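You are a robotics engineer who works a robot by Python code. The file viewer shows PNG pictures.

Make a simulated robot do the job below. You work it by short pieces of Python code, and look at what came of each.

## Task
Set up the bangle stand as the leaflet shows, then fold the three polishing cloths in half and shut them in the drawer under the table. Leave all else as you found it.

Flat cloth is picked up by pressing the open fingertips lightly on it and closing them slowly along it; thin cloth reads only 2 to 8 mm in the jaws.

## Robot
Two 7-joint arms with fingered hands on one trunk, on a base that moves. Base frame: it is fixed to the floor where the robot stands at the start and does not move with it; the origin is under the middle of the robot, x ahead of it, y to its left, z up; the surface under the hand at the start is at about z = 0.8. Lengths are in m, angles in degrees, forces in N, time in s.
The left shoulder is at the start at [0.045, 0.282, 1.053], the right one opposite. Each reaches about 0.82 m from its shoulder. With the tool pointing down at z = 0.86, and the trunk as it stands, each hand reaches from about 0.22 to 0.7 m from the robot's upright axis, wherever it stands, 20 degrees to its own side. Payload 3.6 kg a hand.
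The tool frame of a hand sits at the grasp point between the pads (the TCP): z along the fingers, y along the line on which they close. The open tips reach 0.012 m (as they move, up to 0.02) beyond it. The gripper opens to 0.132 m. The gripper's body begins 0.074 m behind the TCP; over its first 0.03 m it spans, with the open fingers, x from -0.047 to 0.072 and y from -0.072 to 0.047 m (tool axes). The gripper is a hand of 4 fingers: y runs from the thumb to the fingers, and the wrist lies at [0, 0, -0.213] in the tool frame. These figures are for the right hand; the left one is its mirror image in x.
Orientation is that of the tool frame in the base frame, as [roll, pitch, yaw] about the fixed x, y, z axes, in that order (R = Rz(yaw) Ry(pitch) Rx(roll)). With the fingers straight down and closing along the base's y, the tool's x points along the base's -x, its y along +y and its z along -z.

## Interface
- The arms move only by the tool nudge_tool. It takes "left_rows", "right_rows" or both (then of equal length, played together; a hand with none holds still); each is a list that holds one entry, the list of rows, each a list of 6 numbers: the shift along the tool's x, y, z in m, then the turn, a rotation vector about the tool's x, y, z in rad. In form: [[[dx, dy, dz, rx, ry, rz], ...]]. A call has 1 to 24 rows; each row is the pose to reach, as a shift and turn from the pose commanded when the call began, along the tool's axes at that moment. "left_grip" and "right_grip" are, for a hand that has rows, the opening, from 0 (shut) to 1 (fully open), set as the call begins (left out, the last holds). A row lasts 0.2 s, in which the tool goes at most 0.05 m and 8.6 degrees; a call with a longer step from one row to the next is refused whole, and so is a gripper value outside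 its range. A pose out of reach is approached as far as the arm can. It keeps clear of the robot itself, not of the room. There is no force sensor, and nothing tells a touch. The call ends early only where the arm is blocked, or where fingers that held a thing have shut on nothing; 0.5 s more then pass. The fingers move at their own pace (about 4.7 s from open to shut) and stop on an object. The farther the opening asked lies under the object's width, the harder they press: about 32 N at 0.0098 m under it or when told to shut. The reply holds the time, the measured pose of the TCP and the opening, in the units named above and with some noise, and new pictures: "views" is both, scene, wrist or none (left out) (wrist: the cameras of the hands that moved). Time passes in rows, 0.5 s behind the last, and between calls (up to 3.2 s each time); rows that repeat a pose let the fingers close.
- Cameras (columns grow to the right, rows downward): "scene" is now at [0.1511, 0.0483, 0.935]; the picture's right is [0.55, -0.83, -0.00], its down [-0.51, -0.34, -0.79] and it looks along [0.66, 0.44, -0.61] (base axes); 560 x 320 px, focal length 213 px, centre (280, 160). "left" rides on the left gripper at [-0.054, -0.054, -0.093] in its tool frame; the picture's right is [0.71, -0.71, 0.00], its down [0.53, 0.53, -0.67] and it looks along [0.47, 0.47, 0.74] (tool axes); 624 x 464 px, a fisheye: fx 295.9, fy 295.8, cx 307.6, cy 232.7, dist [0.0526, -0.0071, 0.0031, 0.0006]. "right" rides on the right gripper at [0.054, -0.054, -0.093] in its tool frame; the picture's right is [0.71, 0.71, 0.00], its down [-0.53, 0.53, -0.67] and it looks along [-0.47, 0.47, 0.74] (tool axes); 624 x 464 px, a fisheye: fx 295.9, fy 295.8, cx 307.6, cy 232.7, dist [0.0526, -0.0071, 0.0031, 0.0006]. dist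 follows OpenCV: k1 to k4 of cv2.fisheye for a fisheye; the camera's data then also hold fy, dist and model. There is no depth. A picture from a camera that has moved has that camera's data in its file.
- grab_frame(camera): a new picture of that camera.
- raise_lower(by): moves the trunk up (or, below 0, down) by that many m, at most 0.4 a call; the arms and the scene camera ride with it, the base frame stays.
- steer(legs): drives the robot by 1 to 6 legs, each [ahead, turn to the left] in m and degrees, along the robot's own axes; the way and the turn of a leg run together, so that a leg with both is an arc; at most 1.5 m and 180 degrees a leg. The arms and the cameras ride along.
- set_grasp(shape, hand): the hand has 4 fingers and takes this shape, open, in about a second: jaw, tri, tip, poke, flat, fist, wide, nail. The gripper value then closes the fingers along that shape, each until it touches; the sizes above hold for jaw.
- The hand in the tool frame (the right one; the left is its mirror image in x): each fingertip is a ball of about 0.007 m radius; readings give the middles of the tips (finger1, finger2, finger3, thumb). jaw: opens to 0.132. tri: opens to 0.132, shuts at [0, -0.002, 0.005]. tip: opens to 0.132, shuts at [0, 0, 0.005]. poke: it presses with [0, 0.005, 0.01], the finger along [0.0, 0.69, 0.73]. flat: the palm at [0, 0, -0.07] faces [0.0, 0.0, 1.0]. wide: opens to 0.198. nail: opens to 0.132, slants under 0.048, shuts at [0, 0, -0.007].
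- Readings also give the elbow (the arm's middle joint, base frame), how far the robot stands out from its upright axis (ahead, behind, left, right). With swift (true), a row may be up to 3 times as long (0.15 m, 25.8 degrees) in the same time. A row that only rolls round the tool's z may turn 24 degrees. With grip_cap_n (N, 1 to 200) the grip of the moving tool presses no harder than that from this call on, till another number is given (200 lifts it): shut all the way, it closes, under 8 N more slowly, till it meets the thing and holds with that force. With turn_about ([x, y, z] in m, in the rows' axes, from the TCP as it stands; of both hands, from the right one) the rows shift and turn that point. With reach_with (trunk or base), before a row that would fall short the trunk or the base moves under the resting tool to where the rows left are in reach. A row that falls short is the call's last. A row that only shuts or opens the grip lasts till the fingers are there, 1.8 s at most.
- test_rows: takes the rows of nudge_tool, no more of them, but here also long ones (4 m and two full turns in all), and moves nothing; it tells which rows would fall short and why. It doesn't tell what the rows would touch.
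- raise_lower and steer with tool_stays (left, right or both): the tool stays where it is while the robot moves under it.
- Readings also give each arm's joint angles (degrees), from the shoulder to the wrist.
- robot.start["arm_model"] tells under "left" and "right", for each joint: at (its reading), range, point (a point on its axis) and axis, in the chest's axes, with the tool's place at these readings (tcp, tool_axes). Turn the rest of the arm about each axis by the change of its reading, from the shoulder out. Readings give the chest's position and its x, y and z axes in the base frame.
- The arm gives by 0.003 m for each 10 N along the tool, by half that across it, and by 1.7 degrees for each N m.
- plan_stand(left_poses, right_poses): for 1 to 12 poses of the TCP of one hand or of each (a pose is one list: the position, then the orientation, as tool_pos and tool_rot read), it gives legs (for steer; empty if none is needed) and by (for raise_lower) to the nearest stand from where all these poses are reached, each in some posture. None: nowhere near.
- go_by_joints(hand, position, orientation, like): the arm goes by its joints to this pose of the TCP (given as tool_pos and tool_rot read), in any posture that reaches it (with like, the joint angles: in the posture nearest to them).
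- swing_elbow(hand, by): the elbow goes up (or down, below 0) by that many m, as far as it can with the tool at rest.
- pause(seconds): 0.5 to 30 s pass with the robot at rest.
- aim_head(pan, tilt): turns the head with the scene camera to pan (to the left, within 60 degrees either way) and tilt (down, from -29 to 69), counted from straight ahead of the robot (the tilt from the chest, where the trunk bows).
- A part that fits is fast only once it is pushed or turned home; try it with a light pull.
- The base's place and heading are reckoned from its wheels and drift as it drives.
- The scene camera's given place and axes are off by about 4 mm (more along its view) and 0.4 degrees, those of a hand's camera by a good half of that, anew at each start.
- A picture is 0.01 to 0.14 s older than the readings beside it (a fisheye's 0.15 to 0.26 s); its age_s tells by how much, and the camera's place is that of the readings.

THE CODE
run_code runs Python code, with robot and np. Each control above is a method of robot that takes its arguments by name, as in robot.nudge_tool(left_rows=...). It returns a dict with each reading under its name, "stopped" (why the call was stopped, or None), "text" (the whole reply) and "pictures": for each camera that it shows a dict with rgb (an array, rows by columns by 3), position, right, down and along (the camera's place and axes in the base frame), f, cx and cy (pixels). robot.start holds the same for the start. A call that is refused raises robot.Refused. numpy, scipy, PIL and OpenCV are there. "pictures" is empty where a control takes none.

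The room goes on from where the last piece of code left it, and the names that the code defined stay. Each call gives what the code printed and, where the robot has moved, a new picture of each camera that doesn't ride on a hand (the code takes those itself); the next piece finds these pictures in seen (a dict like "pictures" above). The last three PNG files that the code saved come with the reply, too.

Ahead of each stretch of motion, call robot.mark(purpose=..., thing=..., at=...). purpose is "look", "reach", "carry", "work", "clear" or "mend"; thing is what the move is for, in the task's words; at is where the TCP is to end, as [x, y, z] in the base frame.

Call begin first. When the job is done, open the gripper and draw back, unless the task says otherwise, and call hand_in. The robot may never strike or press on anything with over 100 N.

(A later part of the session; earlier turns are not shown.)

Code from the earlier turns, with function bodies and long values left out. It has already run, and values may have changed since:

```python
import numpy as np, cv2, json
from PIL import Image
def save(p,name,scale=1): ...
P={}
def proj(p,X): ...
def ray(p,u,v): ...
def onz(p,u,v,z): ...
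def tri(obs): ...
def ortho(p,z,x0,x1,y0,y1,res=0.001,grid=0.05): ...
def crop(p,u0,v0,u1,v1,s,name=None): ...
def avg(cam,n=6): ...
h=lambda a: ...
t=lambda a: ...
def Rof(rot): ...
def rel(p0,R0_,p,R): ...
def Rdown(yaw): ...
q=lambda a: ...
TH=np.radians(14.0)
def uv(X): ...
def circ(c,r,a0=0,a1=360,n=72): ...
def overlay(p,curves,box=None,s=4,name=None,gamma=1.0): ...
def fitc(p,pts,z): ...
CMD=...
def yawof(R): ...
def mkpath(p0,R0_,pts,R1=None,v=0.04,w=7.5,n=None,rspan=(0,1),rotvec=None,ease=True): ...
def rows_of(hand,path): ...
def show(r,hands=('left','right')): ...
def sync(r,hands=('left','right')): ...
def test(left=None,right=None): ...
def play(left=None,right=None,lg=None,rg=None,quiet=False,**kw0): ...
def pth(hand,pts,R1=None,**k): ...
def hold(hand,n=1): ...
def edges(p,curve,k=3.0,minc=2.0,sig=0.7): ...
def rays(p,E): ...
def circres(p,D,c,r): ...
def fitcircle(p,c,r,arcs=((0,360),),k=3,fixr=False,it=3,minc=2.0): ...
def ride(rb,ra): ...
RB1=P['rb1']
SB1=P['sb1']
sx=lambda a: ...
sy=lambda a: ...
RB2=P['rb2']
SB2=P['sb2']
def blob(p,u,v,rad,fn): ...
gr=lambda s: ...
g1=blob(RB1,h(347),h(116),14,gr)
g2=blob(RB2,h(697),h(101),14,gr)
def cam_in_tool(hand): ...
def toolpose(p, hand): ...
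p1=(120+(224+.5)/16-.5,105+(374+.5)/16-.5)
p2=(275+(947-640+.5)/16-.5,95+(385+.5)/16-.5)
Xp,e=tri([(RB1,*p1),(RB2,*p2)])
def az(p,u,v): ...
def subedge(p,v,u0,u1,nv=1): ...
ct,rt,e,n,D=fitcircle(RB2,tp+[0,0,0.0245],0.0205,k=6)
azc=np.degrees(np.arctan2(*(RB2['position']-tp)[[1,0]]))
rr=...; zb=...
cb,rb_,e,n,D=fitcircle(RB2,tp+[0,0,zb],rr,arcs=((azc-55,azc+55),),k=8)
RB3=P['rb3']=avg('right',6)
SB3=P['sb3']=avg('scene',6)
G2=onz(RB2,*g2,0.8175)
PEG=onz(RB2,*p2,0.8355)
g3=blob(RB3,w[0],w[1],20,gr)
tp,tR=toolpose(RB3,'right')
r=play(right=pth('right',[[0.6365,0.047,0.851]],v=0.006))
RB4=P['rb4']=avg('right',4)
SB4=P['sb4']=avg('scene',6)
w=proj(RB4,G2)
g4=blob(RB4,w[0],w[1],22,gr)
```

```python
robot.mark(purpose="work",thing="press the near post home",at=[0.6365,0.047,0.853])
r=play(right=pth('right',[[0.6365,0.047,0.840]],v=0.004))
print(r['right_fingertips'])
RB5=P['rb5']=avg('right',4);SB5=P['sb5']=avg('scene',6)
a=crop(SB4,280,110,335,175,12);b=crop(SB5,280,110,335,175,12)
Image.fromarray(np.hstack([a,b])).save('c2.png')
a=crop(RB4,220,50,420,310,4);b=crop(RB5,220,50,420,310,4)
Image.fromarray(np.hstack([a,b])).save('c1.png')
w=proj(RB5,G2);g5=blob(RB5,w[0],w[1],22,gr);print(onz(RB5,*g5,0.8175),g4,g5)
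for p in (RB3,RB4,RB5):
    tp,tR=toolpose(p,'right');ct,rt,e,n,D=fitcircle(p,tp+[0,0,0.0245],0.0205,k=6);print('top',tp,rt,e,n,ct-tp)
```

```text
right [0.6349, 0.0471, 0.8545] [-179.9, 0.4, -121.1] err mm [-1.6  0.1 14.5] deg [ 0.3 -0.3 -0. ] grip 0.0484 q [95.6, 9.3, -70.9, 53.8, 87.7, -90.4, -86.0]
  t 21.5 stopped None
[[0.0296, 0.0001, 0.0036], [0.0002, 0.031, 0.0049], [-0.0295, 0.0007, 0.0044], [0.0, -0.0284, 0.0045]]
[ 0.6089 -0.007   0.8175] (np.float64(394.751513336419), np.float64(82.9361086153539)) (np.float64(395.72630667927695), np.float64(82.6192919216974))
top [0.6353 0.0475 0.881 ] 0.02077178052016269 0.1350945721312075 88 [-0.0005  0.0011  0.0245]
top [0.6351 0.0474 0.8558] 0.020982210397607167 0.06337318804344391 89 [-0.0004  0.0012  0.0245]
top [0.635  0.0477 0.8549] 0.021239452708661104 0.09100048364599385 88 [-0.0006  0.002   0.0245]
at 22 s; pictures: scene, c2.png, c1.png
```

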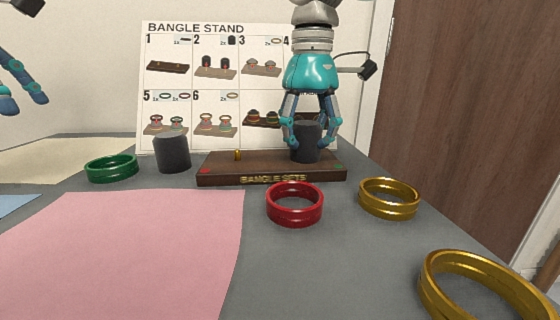

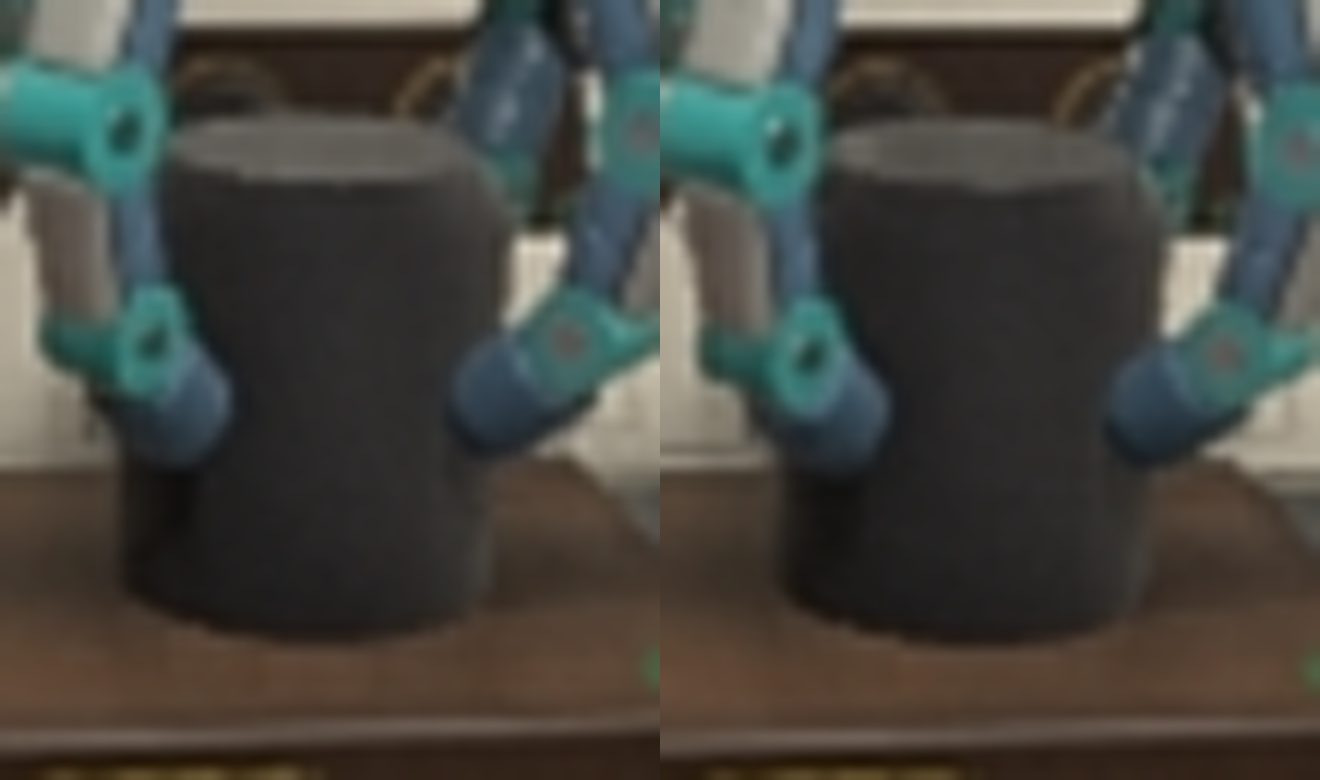

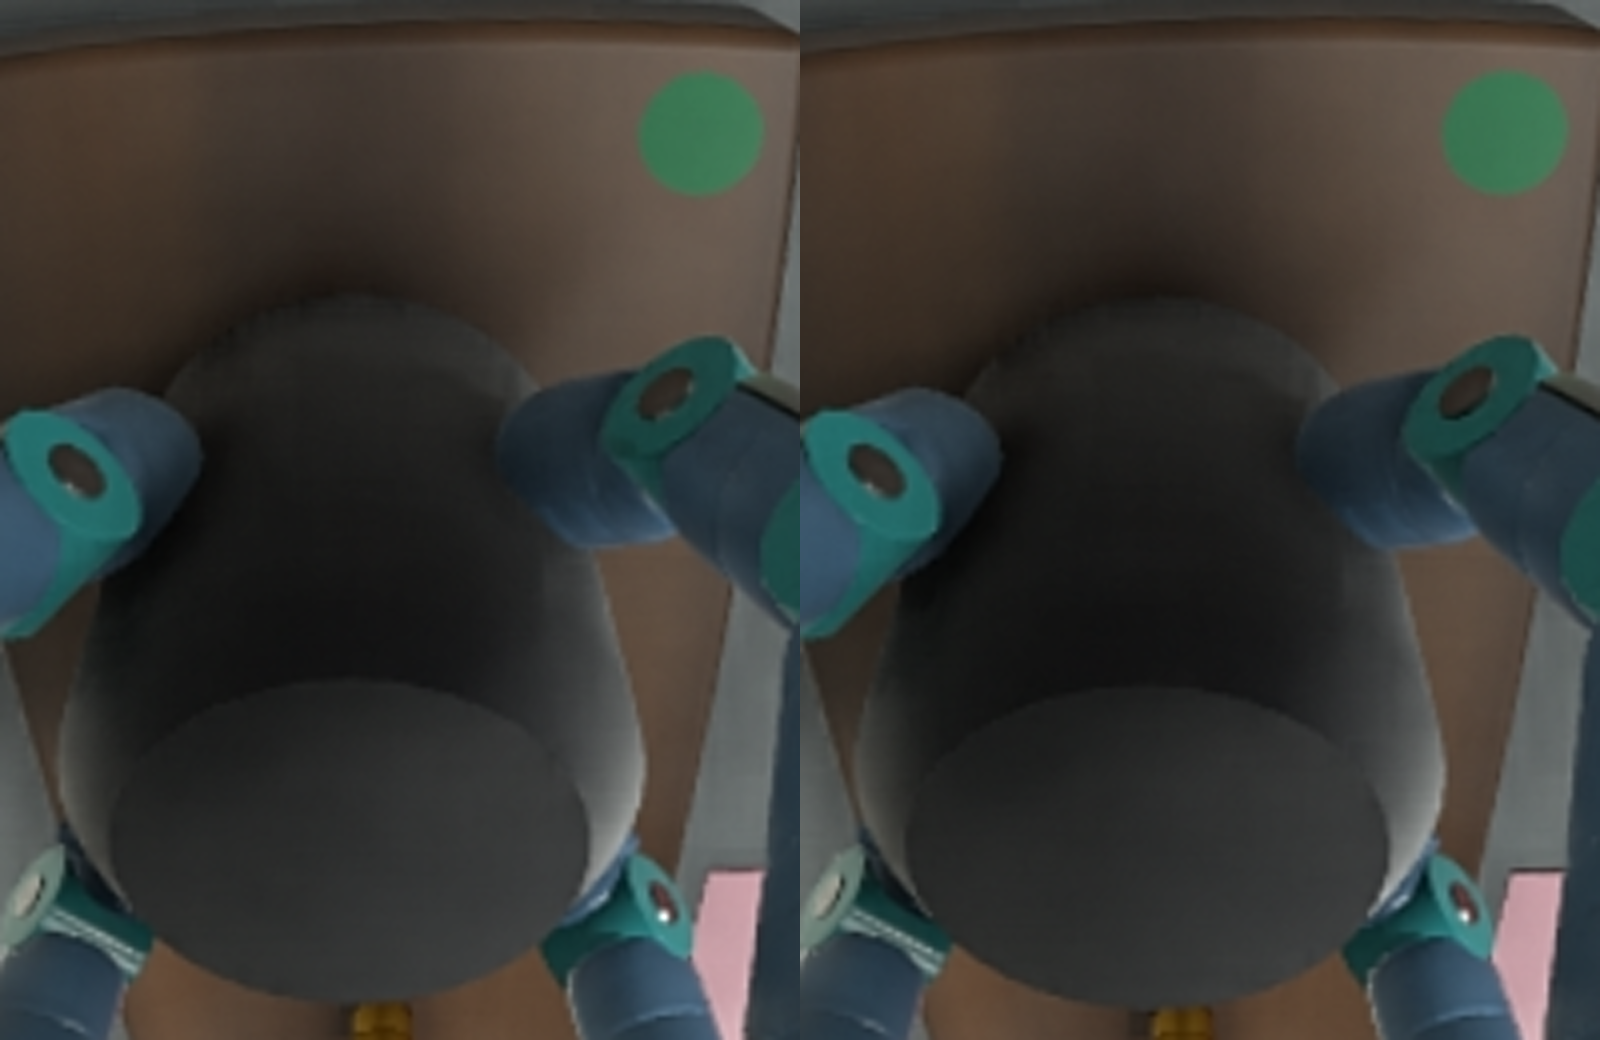

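```python
robot.mark(purpose="work",thing="light pull on the near post",at=[0.636,0.047,0.860])
r=play(right=pth('right',[[0.6358,0.047,0.8605]],v=0.007))
RB6=P['rb6']=avg('right',4);SB6=P['sb6']=avg('scene',6)
a=crop(SB4,190,110,355,195,8);b=crop(SB6,190,110,355,195,8)
Image.fromarray(np.vstack([a,b])).save('c2.png')
a=crop(RB4,180,30,440,350,3);b=crop(RB6,180,30,440,350,3)
Image.fromarray(np.hstack([a,b])).save('c1.png')
g6=blob(RB6,*g5,24,gr);print(onz(RB6,*g6,0.8175),g4,g5,g6,proj(RB6,onz(RB4,*g4,0.8175)))
```

```text
right [0.6343, 0.0464, 0.8629] [180.0, 0.0, -121.1] err mm [-1.5 -0.6  2.4] deg [0. 0. 0.] grip 0.0484 q [96.3, 9.7, -70.3, 54.2, 88.1, -91.7, -85.7]
  t 23.1 stopped None
[ 0.6083 -0.0071  0.8175] (np.float64(394.751513336419), np.float64(82.9361086153539)) (np.float64(395.72630667927695), np.float64(82.6192919216974)) (np.float64(389.908134834988), np.float64(79.67913903386571)) [388.843   79.8208]
at 23 s; pictures: scene, c2.png, c1.png
```

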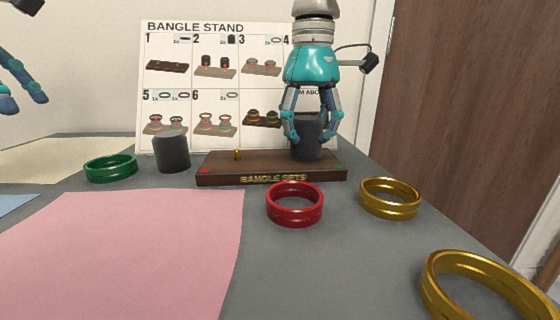

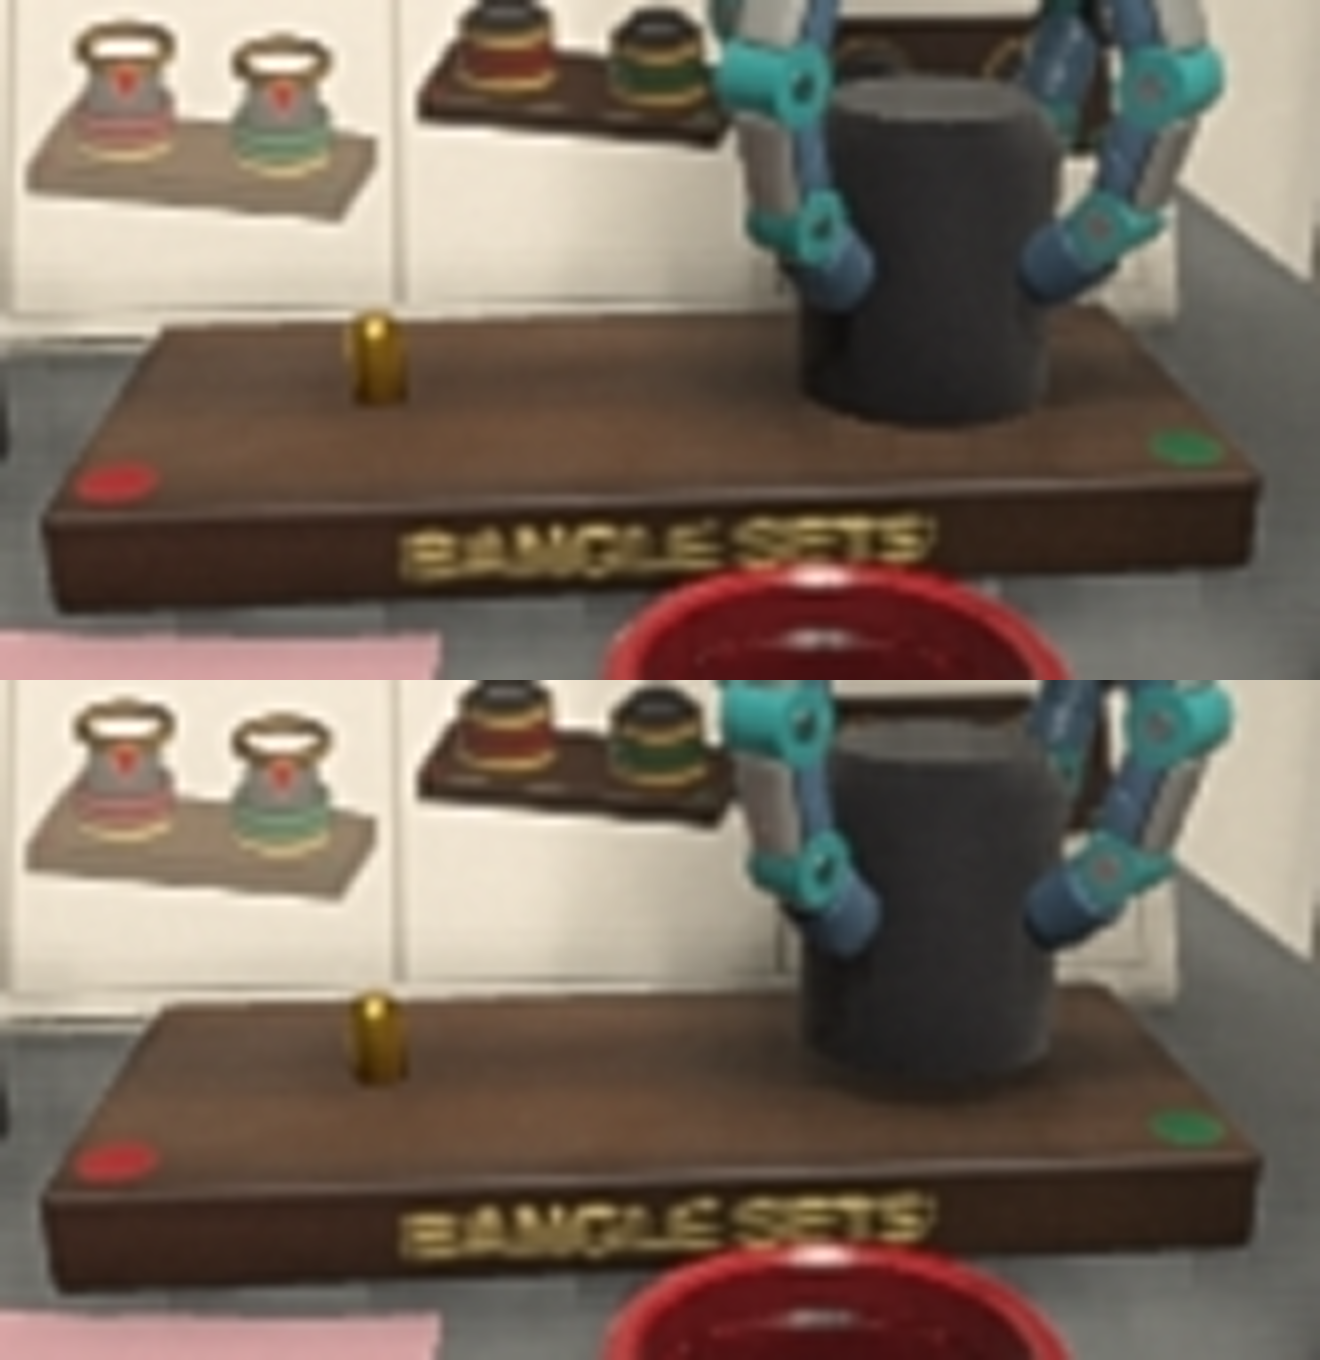

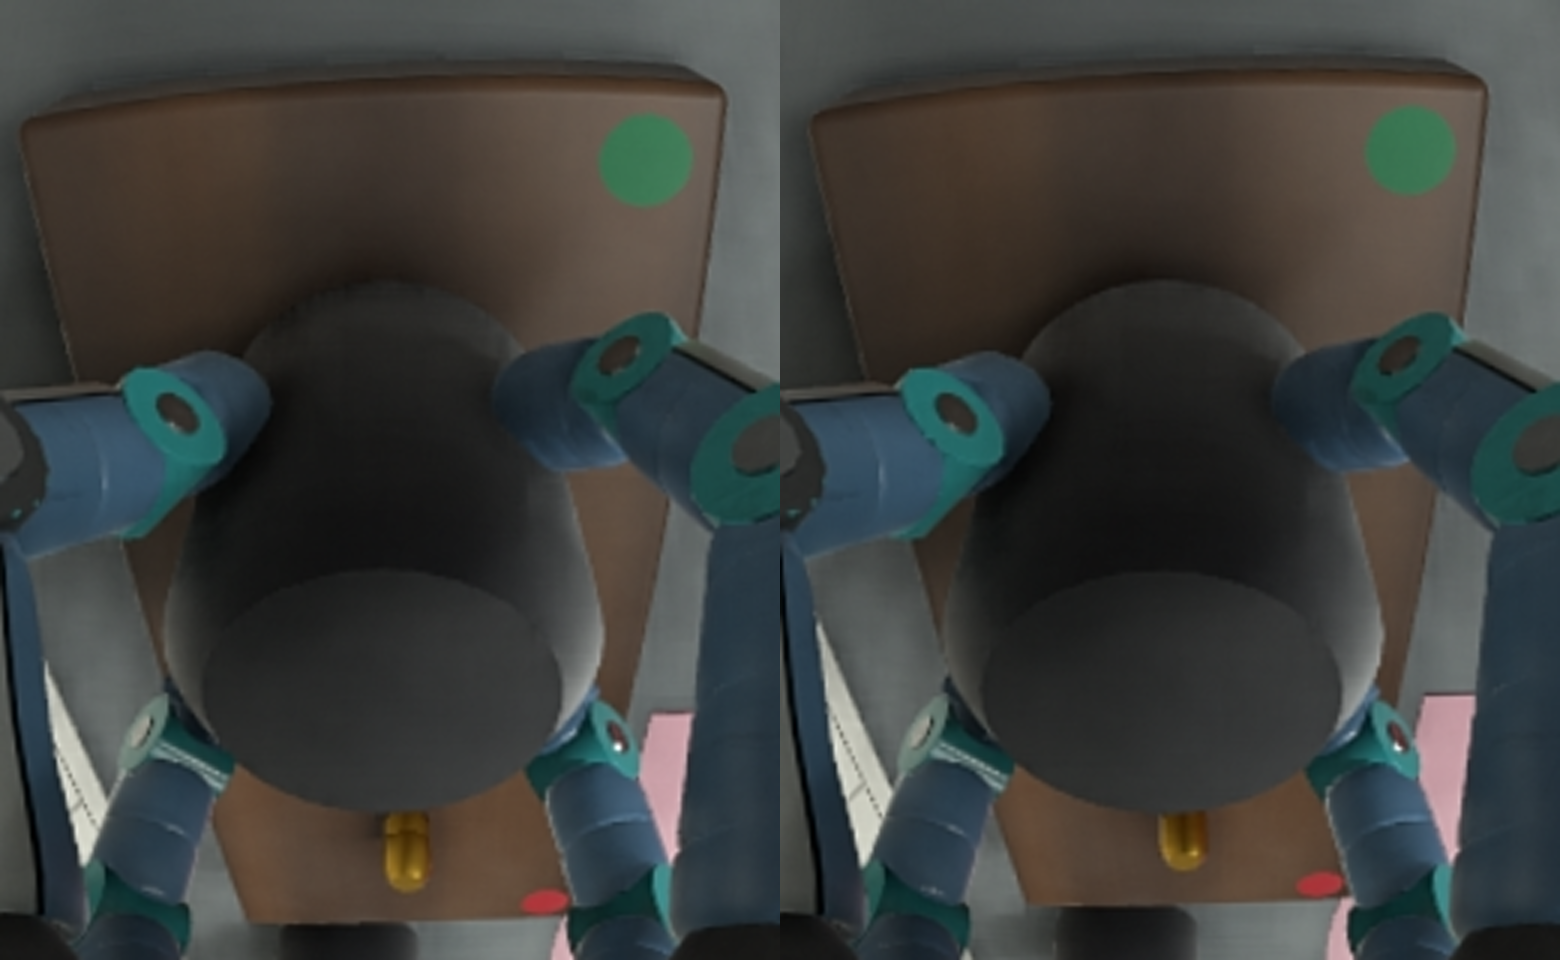

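```python
# multi-view check of board top height, table height and post foot with the right camera
from scipy.ndimage import map_coordinates
def prof_col(p,u,v0,v1,nu=2):
    return p['rgb'][v0:v1,u-nu:u+nu+1].astype(float).mean((1,2)).round(0)
for nm,p in (('sb2',SB2),('sb4',SB4),('sb5',SB5),('sb6',SB6)):
    print(nm,p['position'],prof_col(p,305,112,125),prof_col(p,305,152,168,1))
print('front face',prof_col(SB4,335,164,186),prof_col(SB4,215,168,190))
red=lambda s:s[...,0]-s[...,1]
print('gdot',tri([(RB2,*g2),(RB4,*g4)]),tri([(RB1,*g1),(RB4,*g4)]))
r4=blob(RB4,h(723),h(661),7,red);r3=blob(RB3,h(714),h(614),6,red);r1=blob(RB1,h(456),h(509),7,red)
print('rdot',tri([(RB1,*r1),(RB4,*r4)]))
for p in (RB4,RB5):
    tp,tR=toolpose(p,'right')
    cb,rb_,e,n,D=fitcircle(p,tp+[-0.0005,0.0005,-0.037],0.027,arcs=((azc-55,azc+55),),k=4,fixr=True,minc=1);print(cb,e,n)
a=crop(RB4,255,105,365,165,10);b=crop(RB5,255,105,365,165,10);c=crop(RB6,255,105,365,165,10)
im=np.vstack([a,b,c]);Image.fromarray((255*np.clip(im/130.,0,1)**0.8).astype(np.uint8)).save('c1.png')
a=crop(SB2,285,145,325,170,14);b=crop(SB4,285,145,325,170,14);c=crop(SB5,285,145,325,170,14);d=crop(SB6,285,145,325,170,14)
im=np.vstack([np.hstack([a,b]),np.hstack([c,d])]);Image.fromarray((255*np.clip(im/130.,0,1)**0.8).astype(np.uint8)).save('c2.png')
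```

```text
sb2 [0.2869 0.0203 0.9603] [47. 35. 39. 39. 41. 42. 43. 46. 47. 48. 48. 46. 43.] [55. 49. 42. 36. 32. 30. 48. 71. 76. 76. 78. 79. 81. 83. 86. 85.]
sb4 [0.2866 0.0202 0.9607] [66. 30. 38. 38. 38. 38. 41. 69. 96. 95. 93. 96. 98.] [37. 36. 36. 36. 35. 33. 33. 31. 30. 30. 28. 42. 69. 71. 68. 69.]
sb5 [0.2854 0.02   0.9611] [78. 29. 38. 38. 37. 39. 38. 49. 87. 84. 82. 83. 82.] [37. 36. 36. 37. 36. 34. 33. 32. 31. 31. 28. 34. 68. 70. 67. 68.]
sb6 [0.287  0.0203 0.9606] [59. 30. 44. 83. 88. 86. 87. 88. 58. 44. 45. 45. 43.] [38. 37. 36. 35. 34. 34. 34. 33. 31. 33. 34. 46. 56. 61. 65. 66.]
front face [ 73.  75.  77.  74.  67.  77.  66.  35.  33.  35.  36.  35.  35.  34.
  34.  32.  30.  56. 101. 101. 105. 106.] [ 83.  79.  77.  72.  69.  72.  70.  43.  41.  43.  44.  42.  41.  41.
  39.  38.  36.  37.  64.  82.  86. 116.]
gdot (array([ 0.6103, -0.0075,  0.8222]), [[0.1, -0.1], [-0.1, 0.1]]) (array([ 0.6089, -0.0078,  0.8175]), [[-0.0, 1.3], [0.5, -2.1]])
rdot (array([0.5504, 0.1882, 0.8184]), [[-0.5, 0.9], [0.6, -1.1]])
[0.6344 0.0483 0.8188] 0.1551986678648594 27
[0.6344 0.0488 0.8179] 0.1859627547958799 27
at 23 s; pictures: c1.png, c2.png
```

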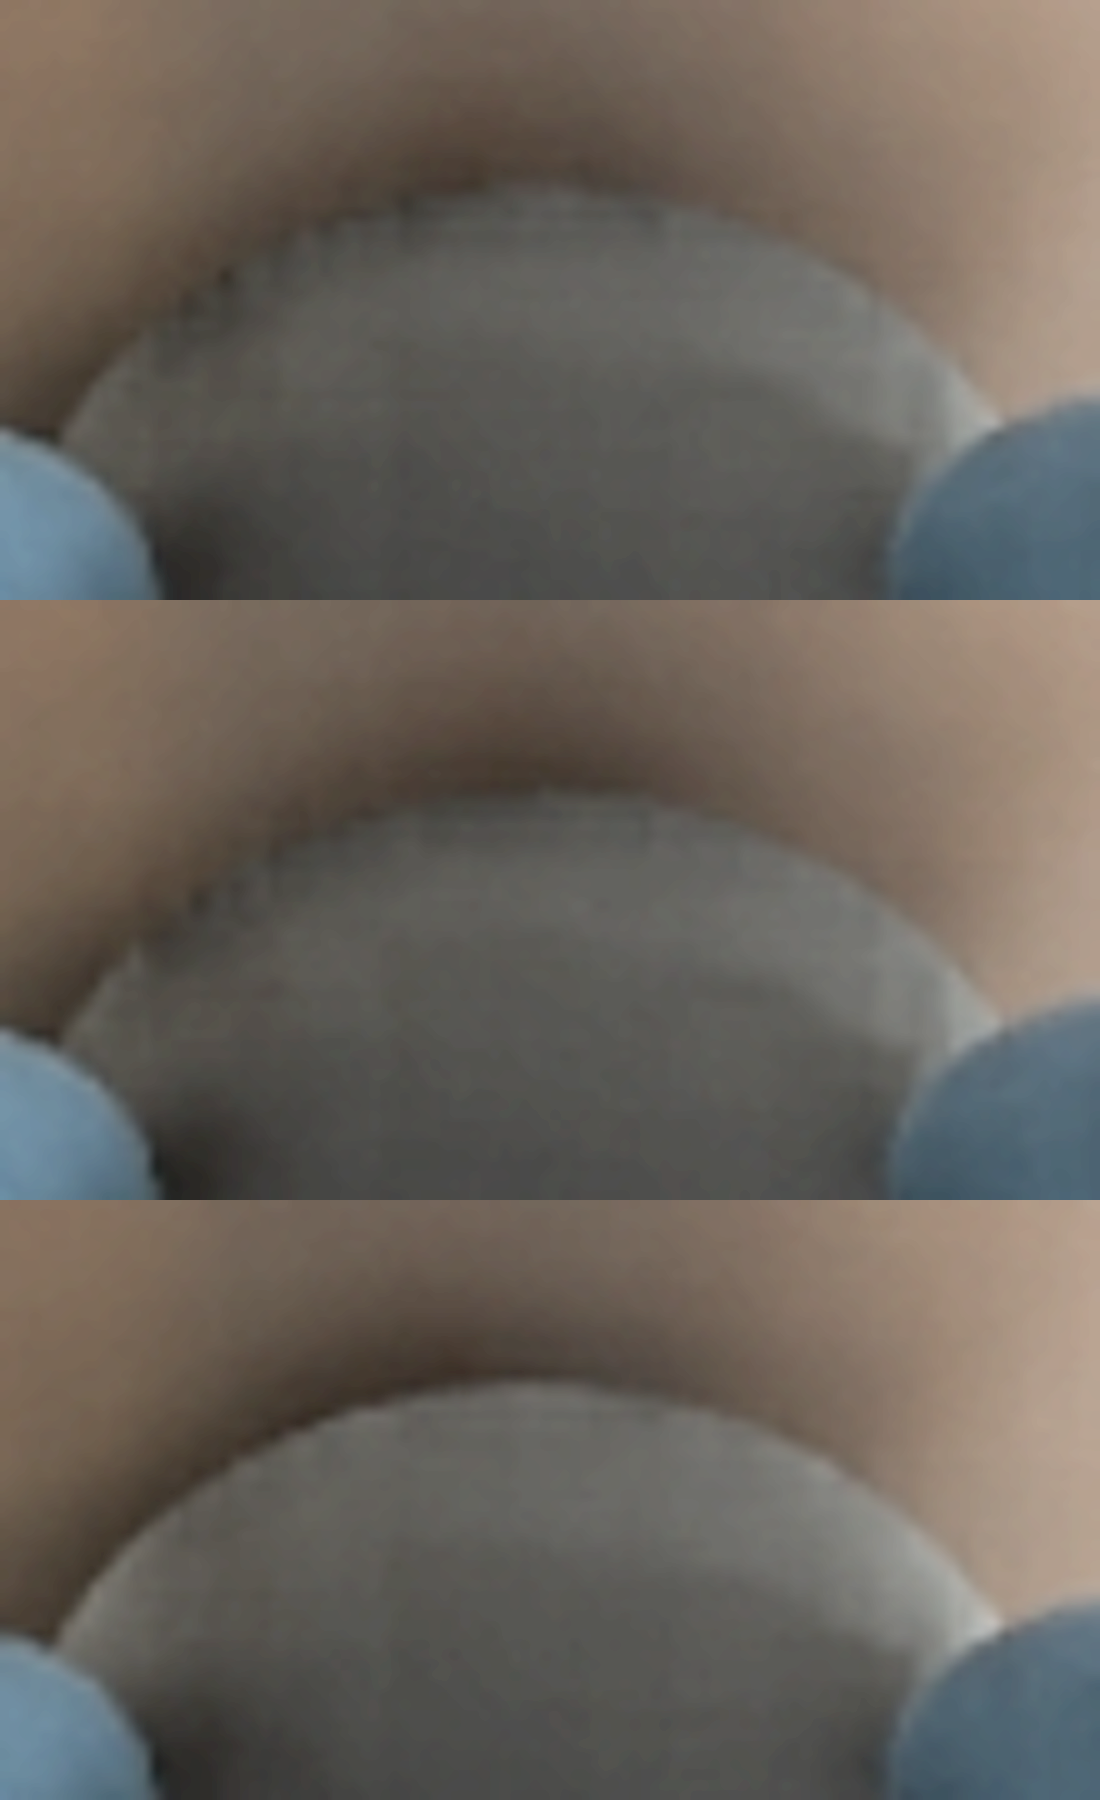

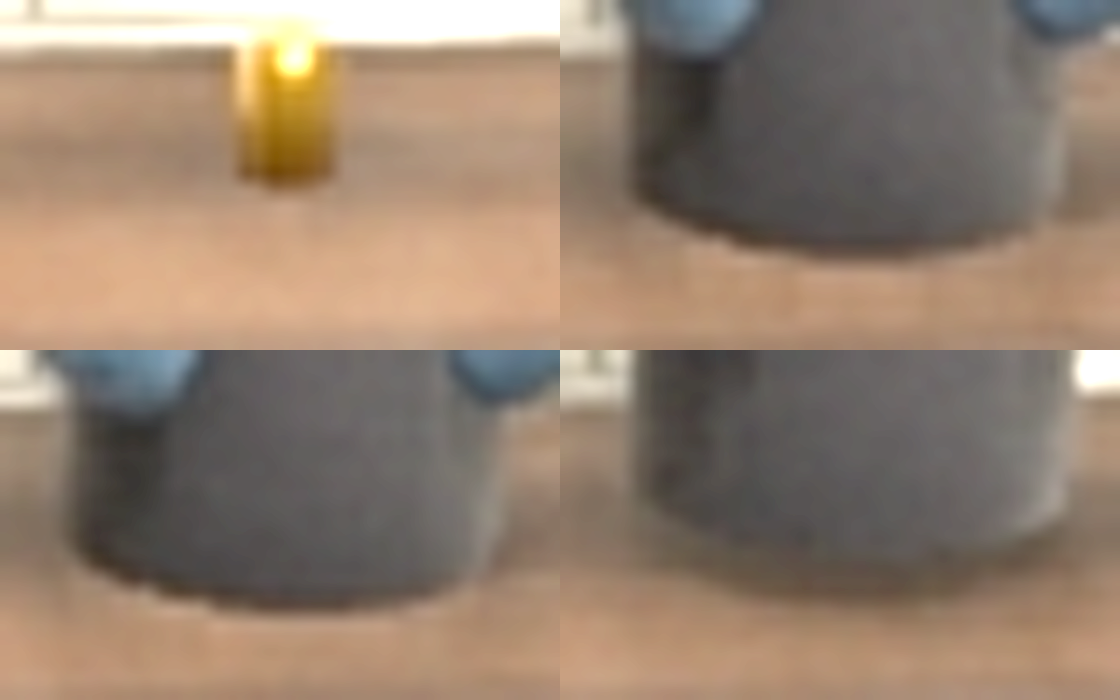

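```python
def rd(hand='right',n=8):
    p=avg(hand,n);tp,tR=toolpose(p,hand);return p,tp
robot.mark(purpose="work",thing="lift the near post clear and press it home again",at=[0.636,0.047,0.855])
r=play(right=pth('right',[[0.6362,0.0472,0.875]],v=0.008))
for z in (0.857,0.8535,0.851):
    r=play(right=pth('right',[[0.6365,0.0472,z]],v=0.007),quiet=True)
    p,tp=rd();g=blob(p,*proj(p,onz(RB4,*g4,0.82)),24,gr)
    print(z,tp,'err',round((tp[2]-z)*1000,2),np.round(g,2))
r=play(right=pth('right',[[0.6365,0.0472,0.835]],v=0.005)+[(np.array([0.6365,0.0472,0.835]),CMD['right'][1])]*2)
p,tp=rd();g=blob(p,*proj(p,onz(RB4,*g4,0.82)),24,gr);print(tp,np.round(g,2));RB7=p
SB7=avg('scene',6);print(prof_col(SB7,305,112,125),prof_col(SB7,305,152,168,1))
```

```text
right [0.6344, 0.0474, 0.8769] [179.9, 0.1, -121.1] err mm [-1.8  0.2  1.9] deg [0.1 0.  0. ] grip 0.0484 q [97.5, 9.8, -69.4, 53.8, 88.7, -92.9, -85.9]
  t 24.2 stopped None
0.857 [0.635  0.0478 0.859 ] err 2.01 [391.6   81.12]
0.8535 [0.6349 0.0477 0.856 ] err 2.52 [393.64  81.67]
0.851 [0.6356 0.0475 0.8557] err 4.69 [394.01  82.38]
right [0.6347, 0.0486, 0.8543] [-179.9, 0.7, -121.0] err mm [-1.8  1.4 19.3] deg [ 0.5 -0.4  0.1] grip 0.0488 q [95.1, 9.0, -69.9, 53.6, 86.6, -90.6, -86.2]
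  t 28.1 stopped None
[0.6348 0.0494 0.8543] [397.88  84.9 ]
[83. 30. 38. 38. 38. 40. 40. 48. 78. 78. 77. 77. 76.] [38. 37. 37. 37. 36. 35. 34. 32. 32. 32. 30. 35. 71. 70. 67. 68.]
at 31 s; pictures: scene
```

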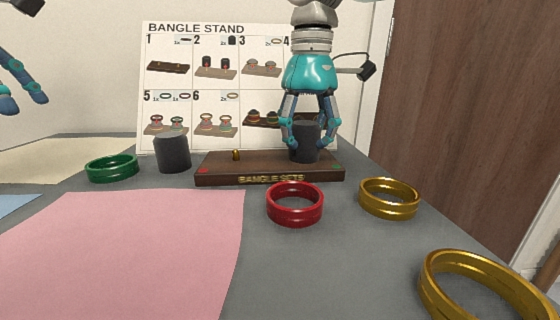

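```python
robot.mark(purpose="work",thing="light pull on the near post",at=[0.635,0.049,0.858])
r=play(right=pth('right',[[0.636,0.049,0.8530]],v=0.008),quiet=True)
pN,tp=rd();gN=blob(pN,396,84,24,gr);print(tp,np.round(gN,2));sN=avg('scene',6)
r=play(right=pth('right',[[0.636,0.049,0.8555]],v=0.008),quiet=True)
p,tp=rd();g=blob(p,396,84,24,gr);print(tp,np.round(g,2),proj(p,onz(pN,*gN,0.82)));s=avg('scene',6)
for q_ in (sN,s): print(prof_col(q_,304,112,125),prof_col(q_,304,156,168,1),prof_col(q_,335,166,186))
a=crop(sN,190,110,355,195,8);b=crop(s,190,110,355,195,8)
Image.fromarray(np.vstack([a,b])).save('c2.png')
```

```text
[0.6344 0.0491 0.8556] [394.58  86.25]
[0.6348 0.0494 0.8573] [394.16  85.95] [394.6611  84.9603]
[67. 31. 37. 39. 41. 42. 46. 70. 93. 91. 90. 93. 94.] [34. 33. 33. 31. 31. 31. 28. 42. 70. 72. 69. 70.] [ 75.  81.  69.  76.  70.  38.  33.  36.  36.  36.  35.  35.  32.  32.
  29.  53. 101. 101. 104. 105.]
[68. 30. 38. 37. 40. 41. 62. 92. 92. 89. 92. 93. 53.] [34. 32. 31. 30. 31. 30. 32. 58. 58. 61. 63. 64.] [ 75.  81.  68.  72.  75.  40.  33.  36.  37.  35.  35.  36.  35.  33.
  30.  51. 102. 101. 103. 105.]
at 33 s; pictures: scene, c2.png
```

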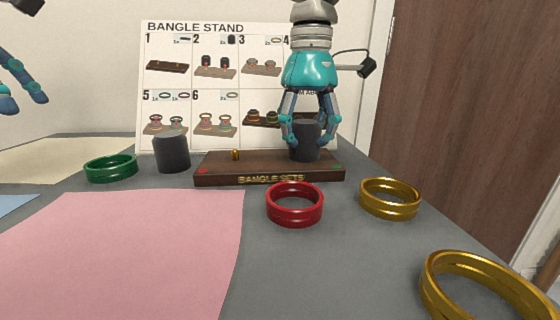

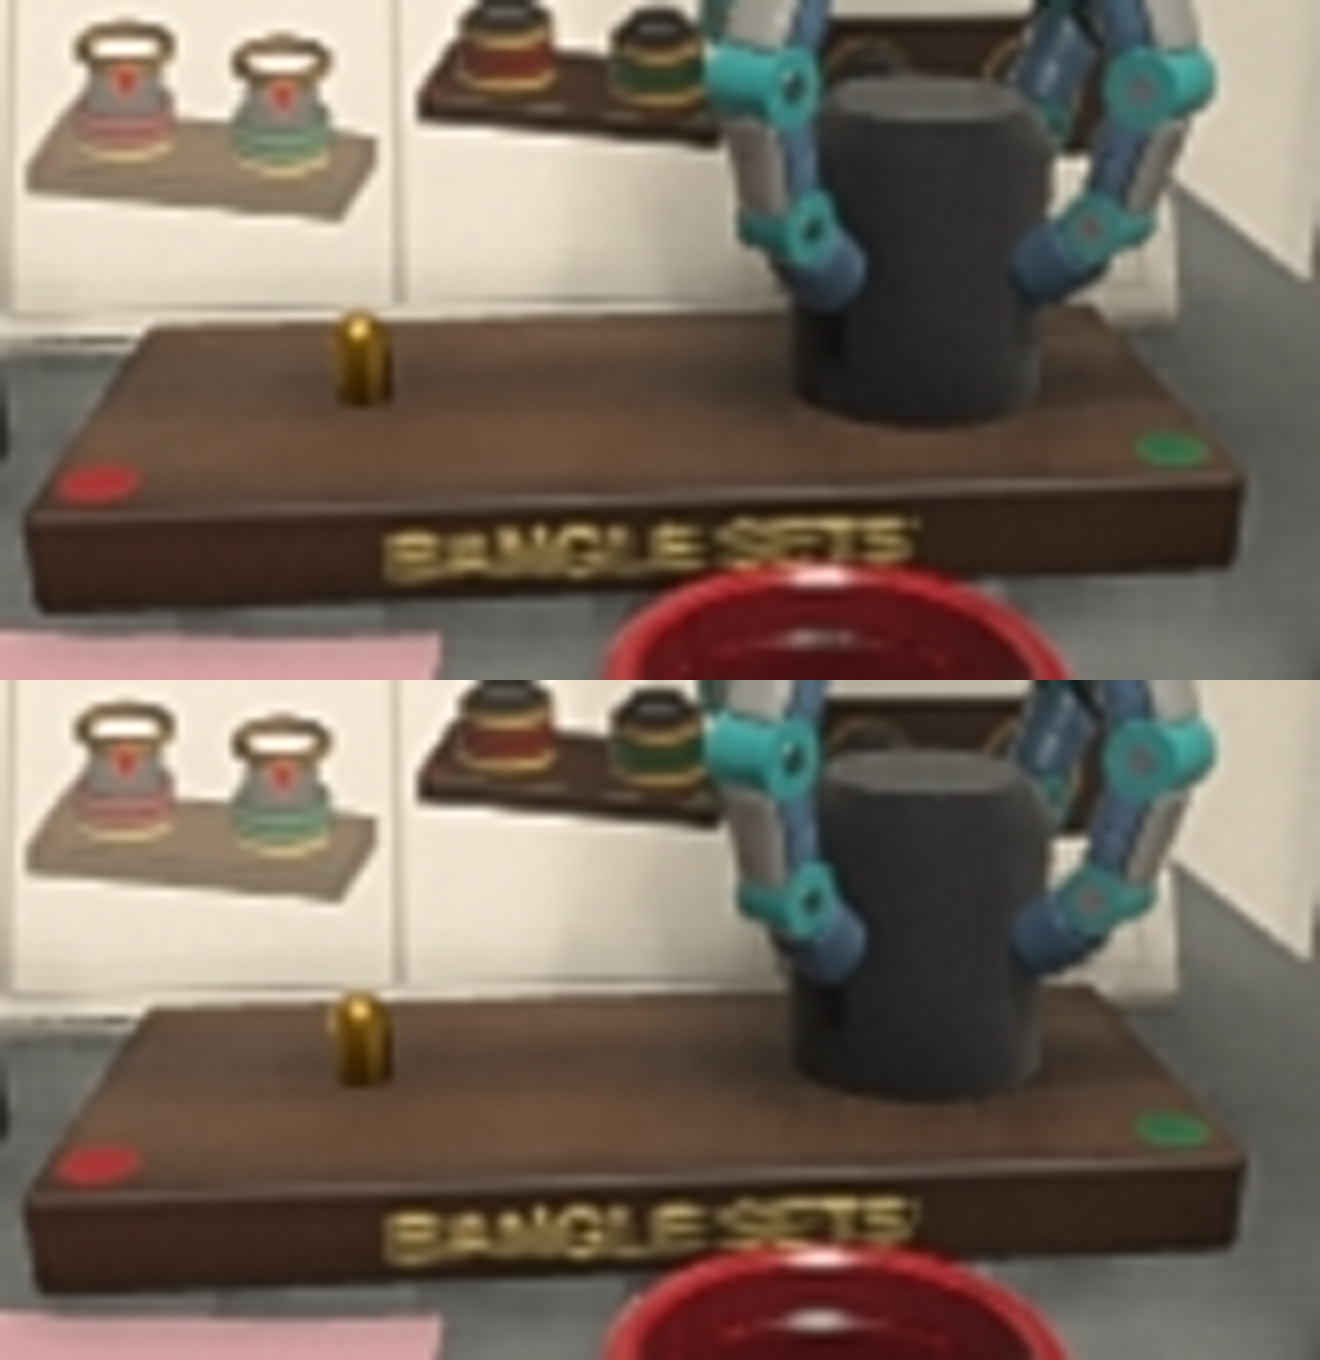

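```python
print('postB',onz(RB2,h(577),h(642),0.8594),onz(SB1,sx(258),sy(746),0.8635))
robot.mark(purpose="carry",thing="near post",at=[0.635,0.049,0.855])
r=play(right=pth('right',[[0.636,0.049,0.8505]],v=0.008))
robot.mark(purpose="clear",thing="near post",at=[0.45,-0.27,0.91])
r=play(right=hold('right',3),rg=0.092)
pr=pth('right',[[0.636,0.049,0.885],[0.625,0.035,0.915],[0.55,-0.1,0.925],[0.45,-0.27,0.91]],Rdown(14),rspan=(0.2,1),v=0.04)
pl_=pth('left',[[0.53,0.33,0.92],[0.575,0.265,0.895]],Rdown(-31),n=len(pr))
print(len(pr),test(pl_,pr))
```

```text
postB [0.5934 0.2693 0.8594] [0.5995 0.2872 0.8635]
right [0.6341, 0.0487, 0.8553] [180.0, 0.2, -121.1] err mm [-1.9 -0.3  4.8] deg [ 0.2 -0.1  0. ] grip 0.0488 q [95.8, 9.1, -71.1, 53.7, 88.0, -90.6, -85.8]
  t 33.6 stopped None
right [0.6345, 0.0484, 0.8526] [179.9, 0.0, -121.1] err mm [-1.5 -0.6  2.1] deg [0.1 0.1 0. ] grip 0.0897 q [95.6, 9.0, -71.2, 53.5, 87.9, -90.5, -86.0]
  t 35.9 stopped None
14 True
at 36 s; pictures: scene
```

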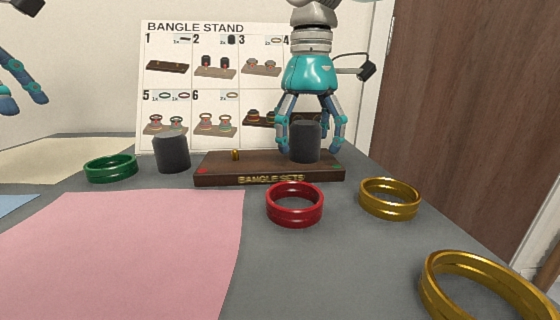

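```python
for u_,v_ in ((237,35),(310,305)): X=onz(RB4,h(u_),h(v_),0.799);print('leaf bottom',X,uv(X))
X,e=tri([(SB1,sx(97),sy(56)),(RB1,h(118),h(911))]);print('leaf top left',X,uv(X),e)
X=onz(SB1,sx(60),sy(862),0.804);print('leaf bottom left',X,uv(X))
pl_=pth('left',[[0.535,0.335,0.92],[0.588,0.270,0.893]],Rdown(-31),n=len(pr))
robot.mark(purpose="reach",thing="second post",at=[0.588,0.270,0.893])
if test(pl_,pr):
    r=play(pl_,pr,lg=0.078)
    LB2=P['lb2']=avg('left',6);SB8=avg('scene',6)
    save(LB2,'c1.png',2);crop(SB8,125,10,385,200,6,'c2.png')
```

```text
leaf bottom [ 0.7459 -0.012   0.799 ] [ 0.7209 -0.1921  0.799 ]
leaf bottom [0.7243 0.0641 0.799 ] [ 0.7183 -0.1131  0.799 ]
leaf top left [0.7656 0.4338 1.0645] [0.8478 0.2356 1.0645] [[2.6, 4.8], [0.7, 6.1]]
leaf bottom left [0.6387 0.4115 0.804 ] [0.7193 0.2448 0.804 ]
left [0.5868, 0.2705, 0.8942] [179.9, 0.1, 149.0] err mm [-1.2  0.5  1.2] deg [ 0.  -0.1  0. ] grip 0.0776 q [71.1, 61.1, -49.7, 104.1, 88.8, -102.4, 115.3]
right [0.4485, -0.2703, 0.9125] [179.9, 0.1, -165.9] err mm [-1.5 -0.3  2.5] deg [ 0.1 -0.1  0.1] grip 0.0897 q [76.8, 80.2, -56.1, 135.7, 102.7, -91.8, -30.3]
  t 39.8 stopped None
at 40 s; pictures: scene, c1.png, c2.png
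```

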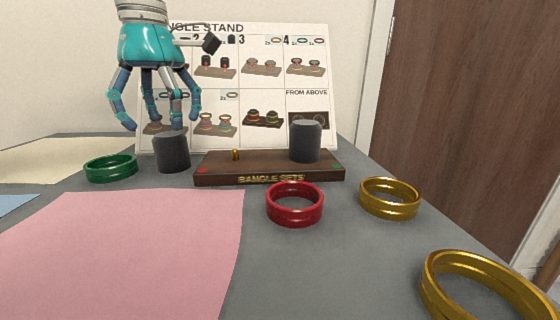

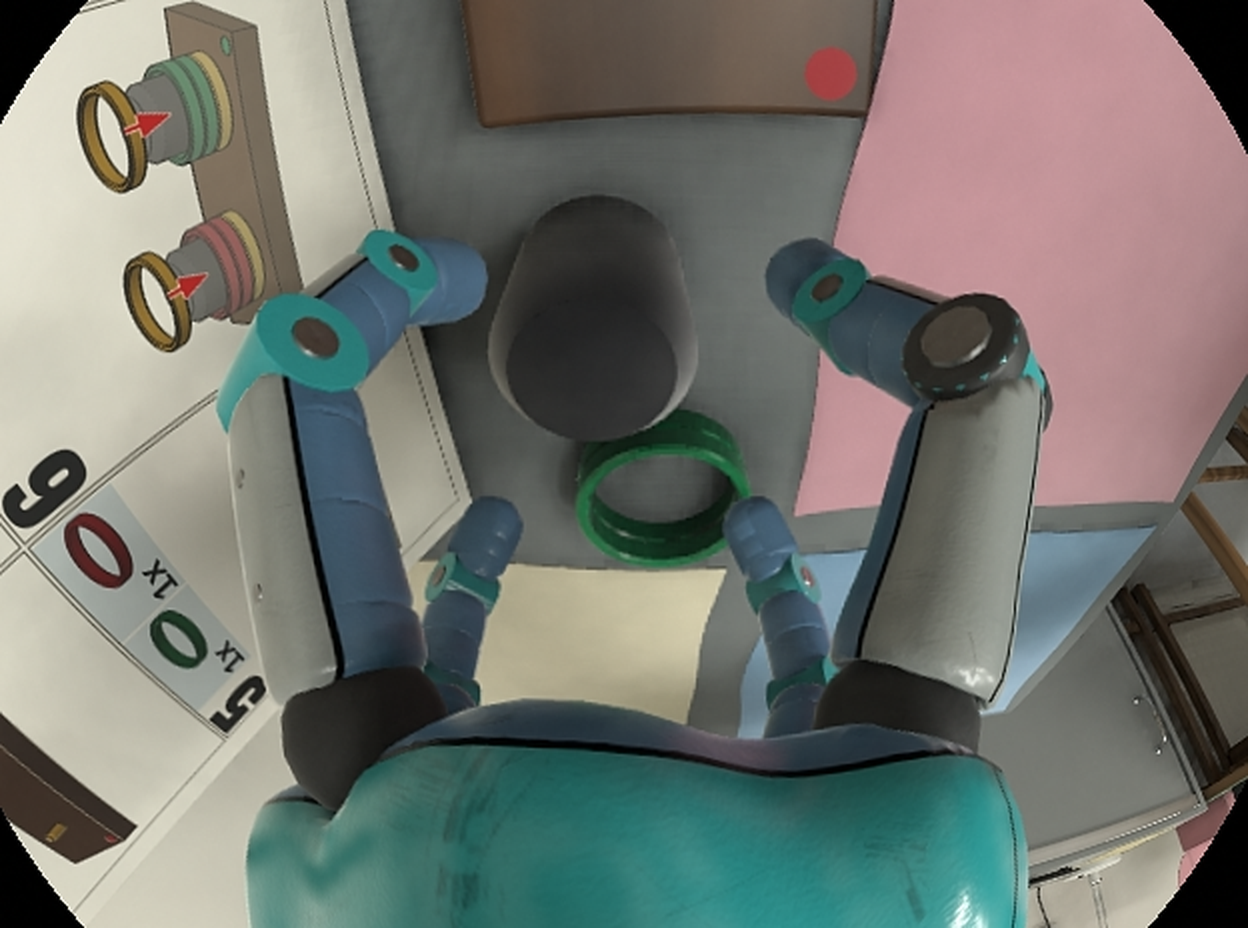

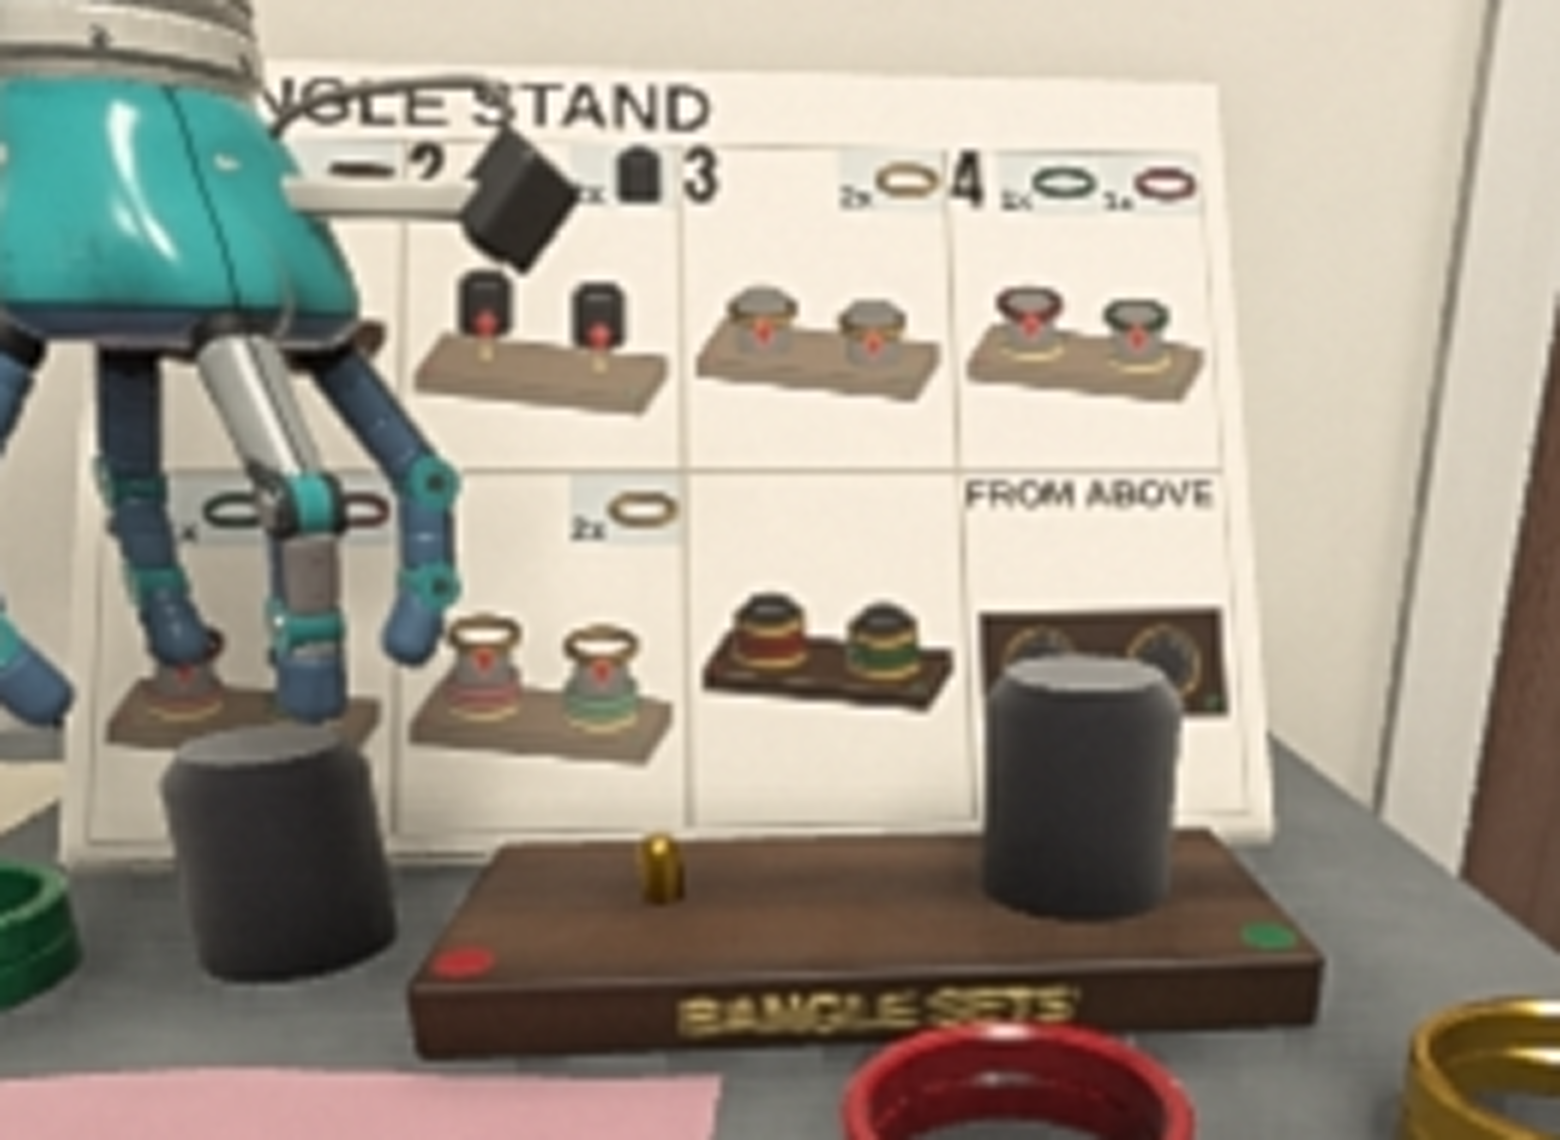

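```python
def fit_post_top(p,c0,r=0.0209):
    c,r_,e,n,D=fitcircle(p,c0,r,k=10);c,r_,e,n,D=fitcircle(p,c,r_,k=3)
    k=r/r_;return p['position']+(c-p['position'])*k,r_,e,n
c0=onz(LB2,h(591),h(368),0.8594)
cB,r_,e,n=fit_post_top(LB2,c0);print(c0,cB,r_,e,n)
U=np.array([np.cos(TH),np.sin(TH),0]);V=np.array([-np.sin(TH),np.cos(TH),0]);Z=np.array([0,0,1.])
tgt=cB+0.0025*U+np.array([0.0012,-0.0004,0]);tgt[2]=0.834;print(tgt)
robot.mark(purpose="reach",thing="second post",at=tgt.round(4).tolist())
r=play(left=pth('left',[[tgt[0],tgt[1],0.868],tgt],v=0.022),lg=0.070)
LB3=avg('left',6);c3=fit_post_top(LB3,cB);print(c3,toolpose(LB3,'left')[0])
save(LB3,'c1.png',1.5)
```

```text
[0.5908 0.2774 0.8594] [0.5911 0.2751 0.8662] 0.022075396310938175 0.07732603409924856 72
[0.5947 0.2753 0.834 ]
left [0.5935, 0.2752, 0.8353] [179.9, 0.1, 149.0] err mm [-1.2 -0.1  1.3] deg [ 0.  -0.1  0. ] grip 0.0698 q [65.4, 59.5, -52.3, 102.7, 82.8, -96.8, 113.0]
  t 41.3 stopped None
(array([0.5915, 0.275 , 0.8641]), np.float64(0.020227745095040398), np.float64(0.06623125037170594), 76) [0.5936 0.2751 0.8358]
at 41 s; pictures: scene, c1.png
```

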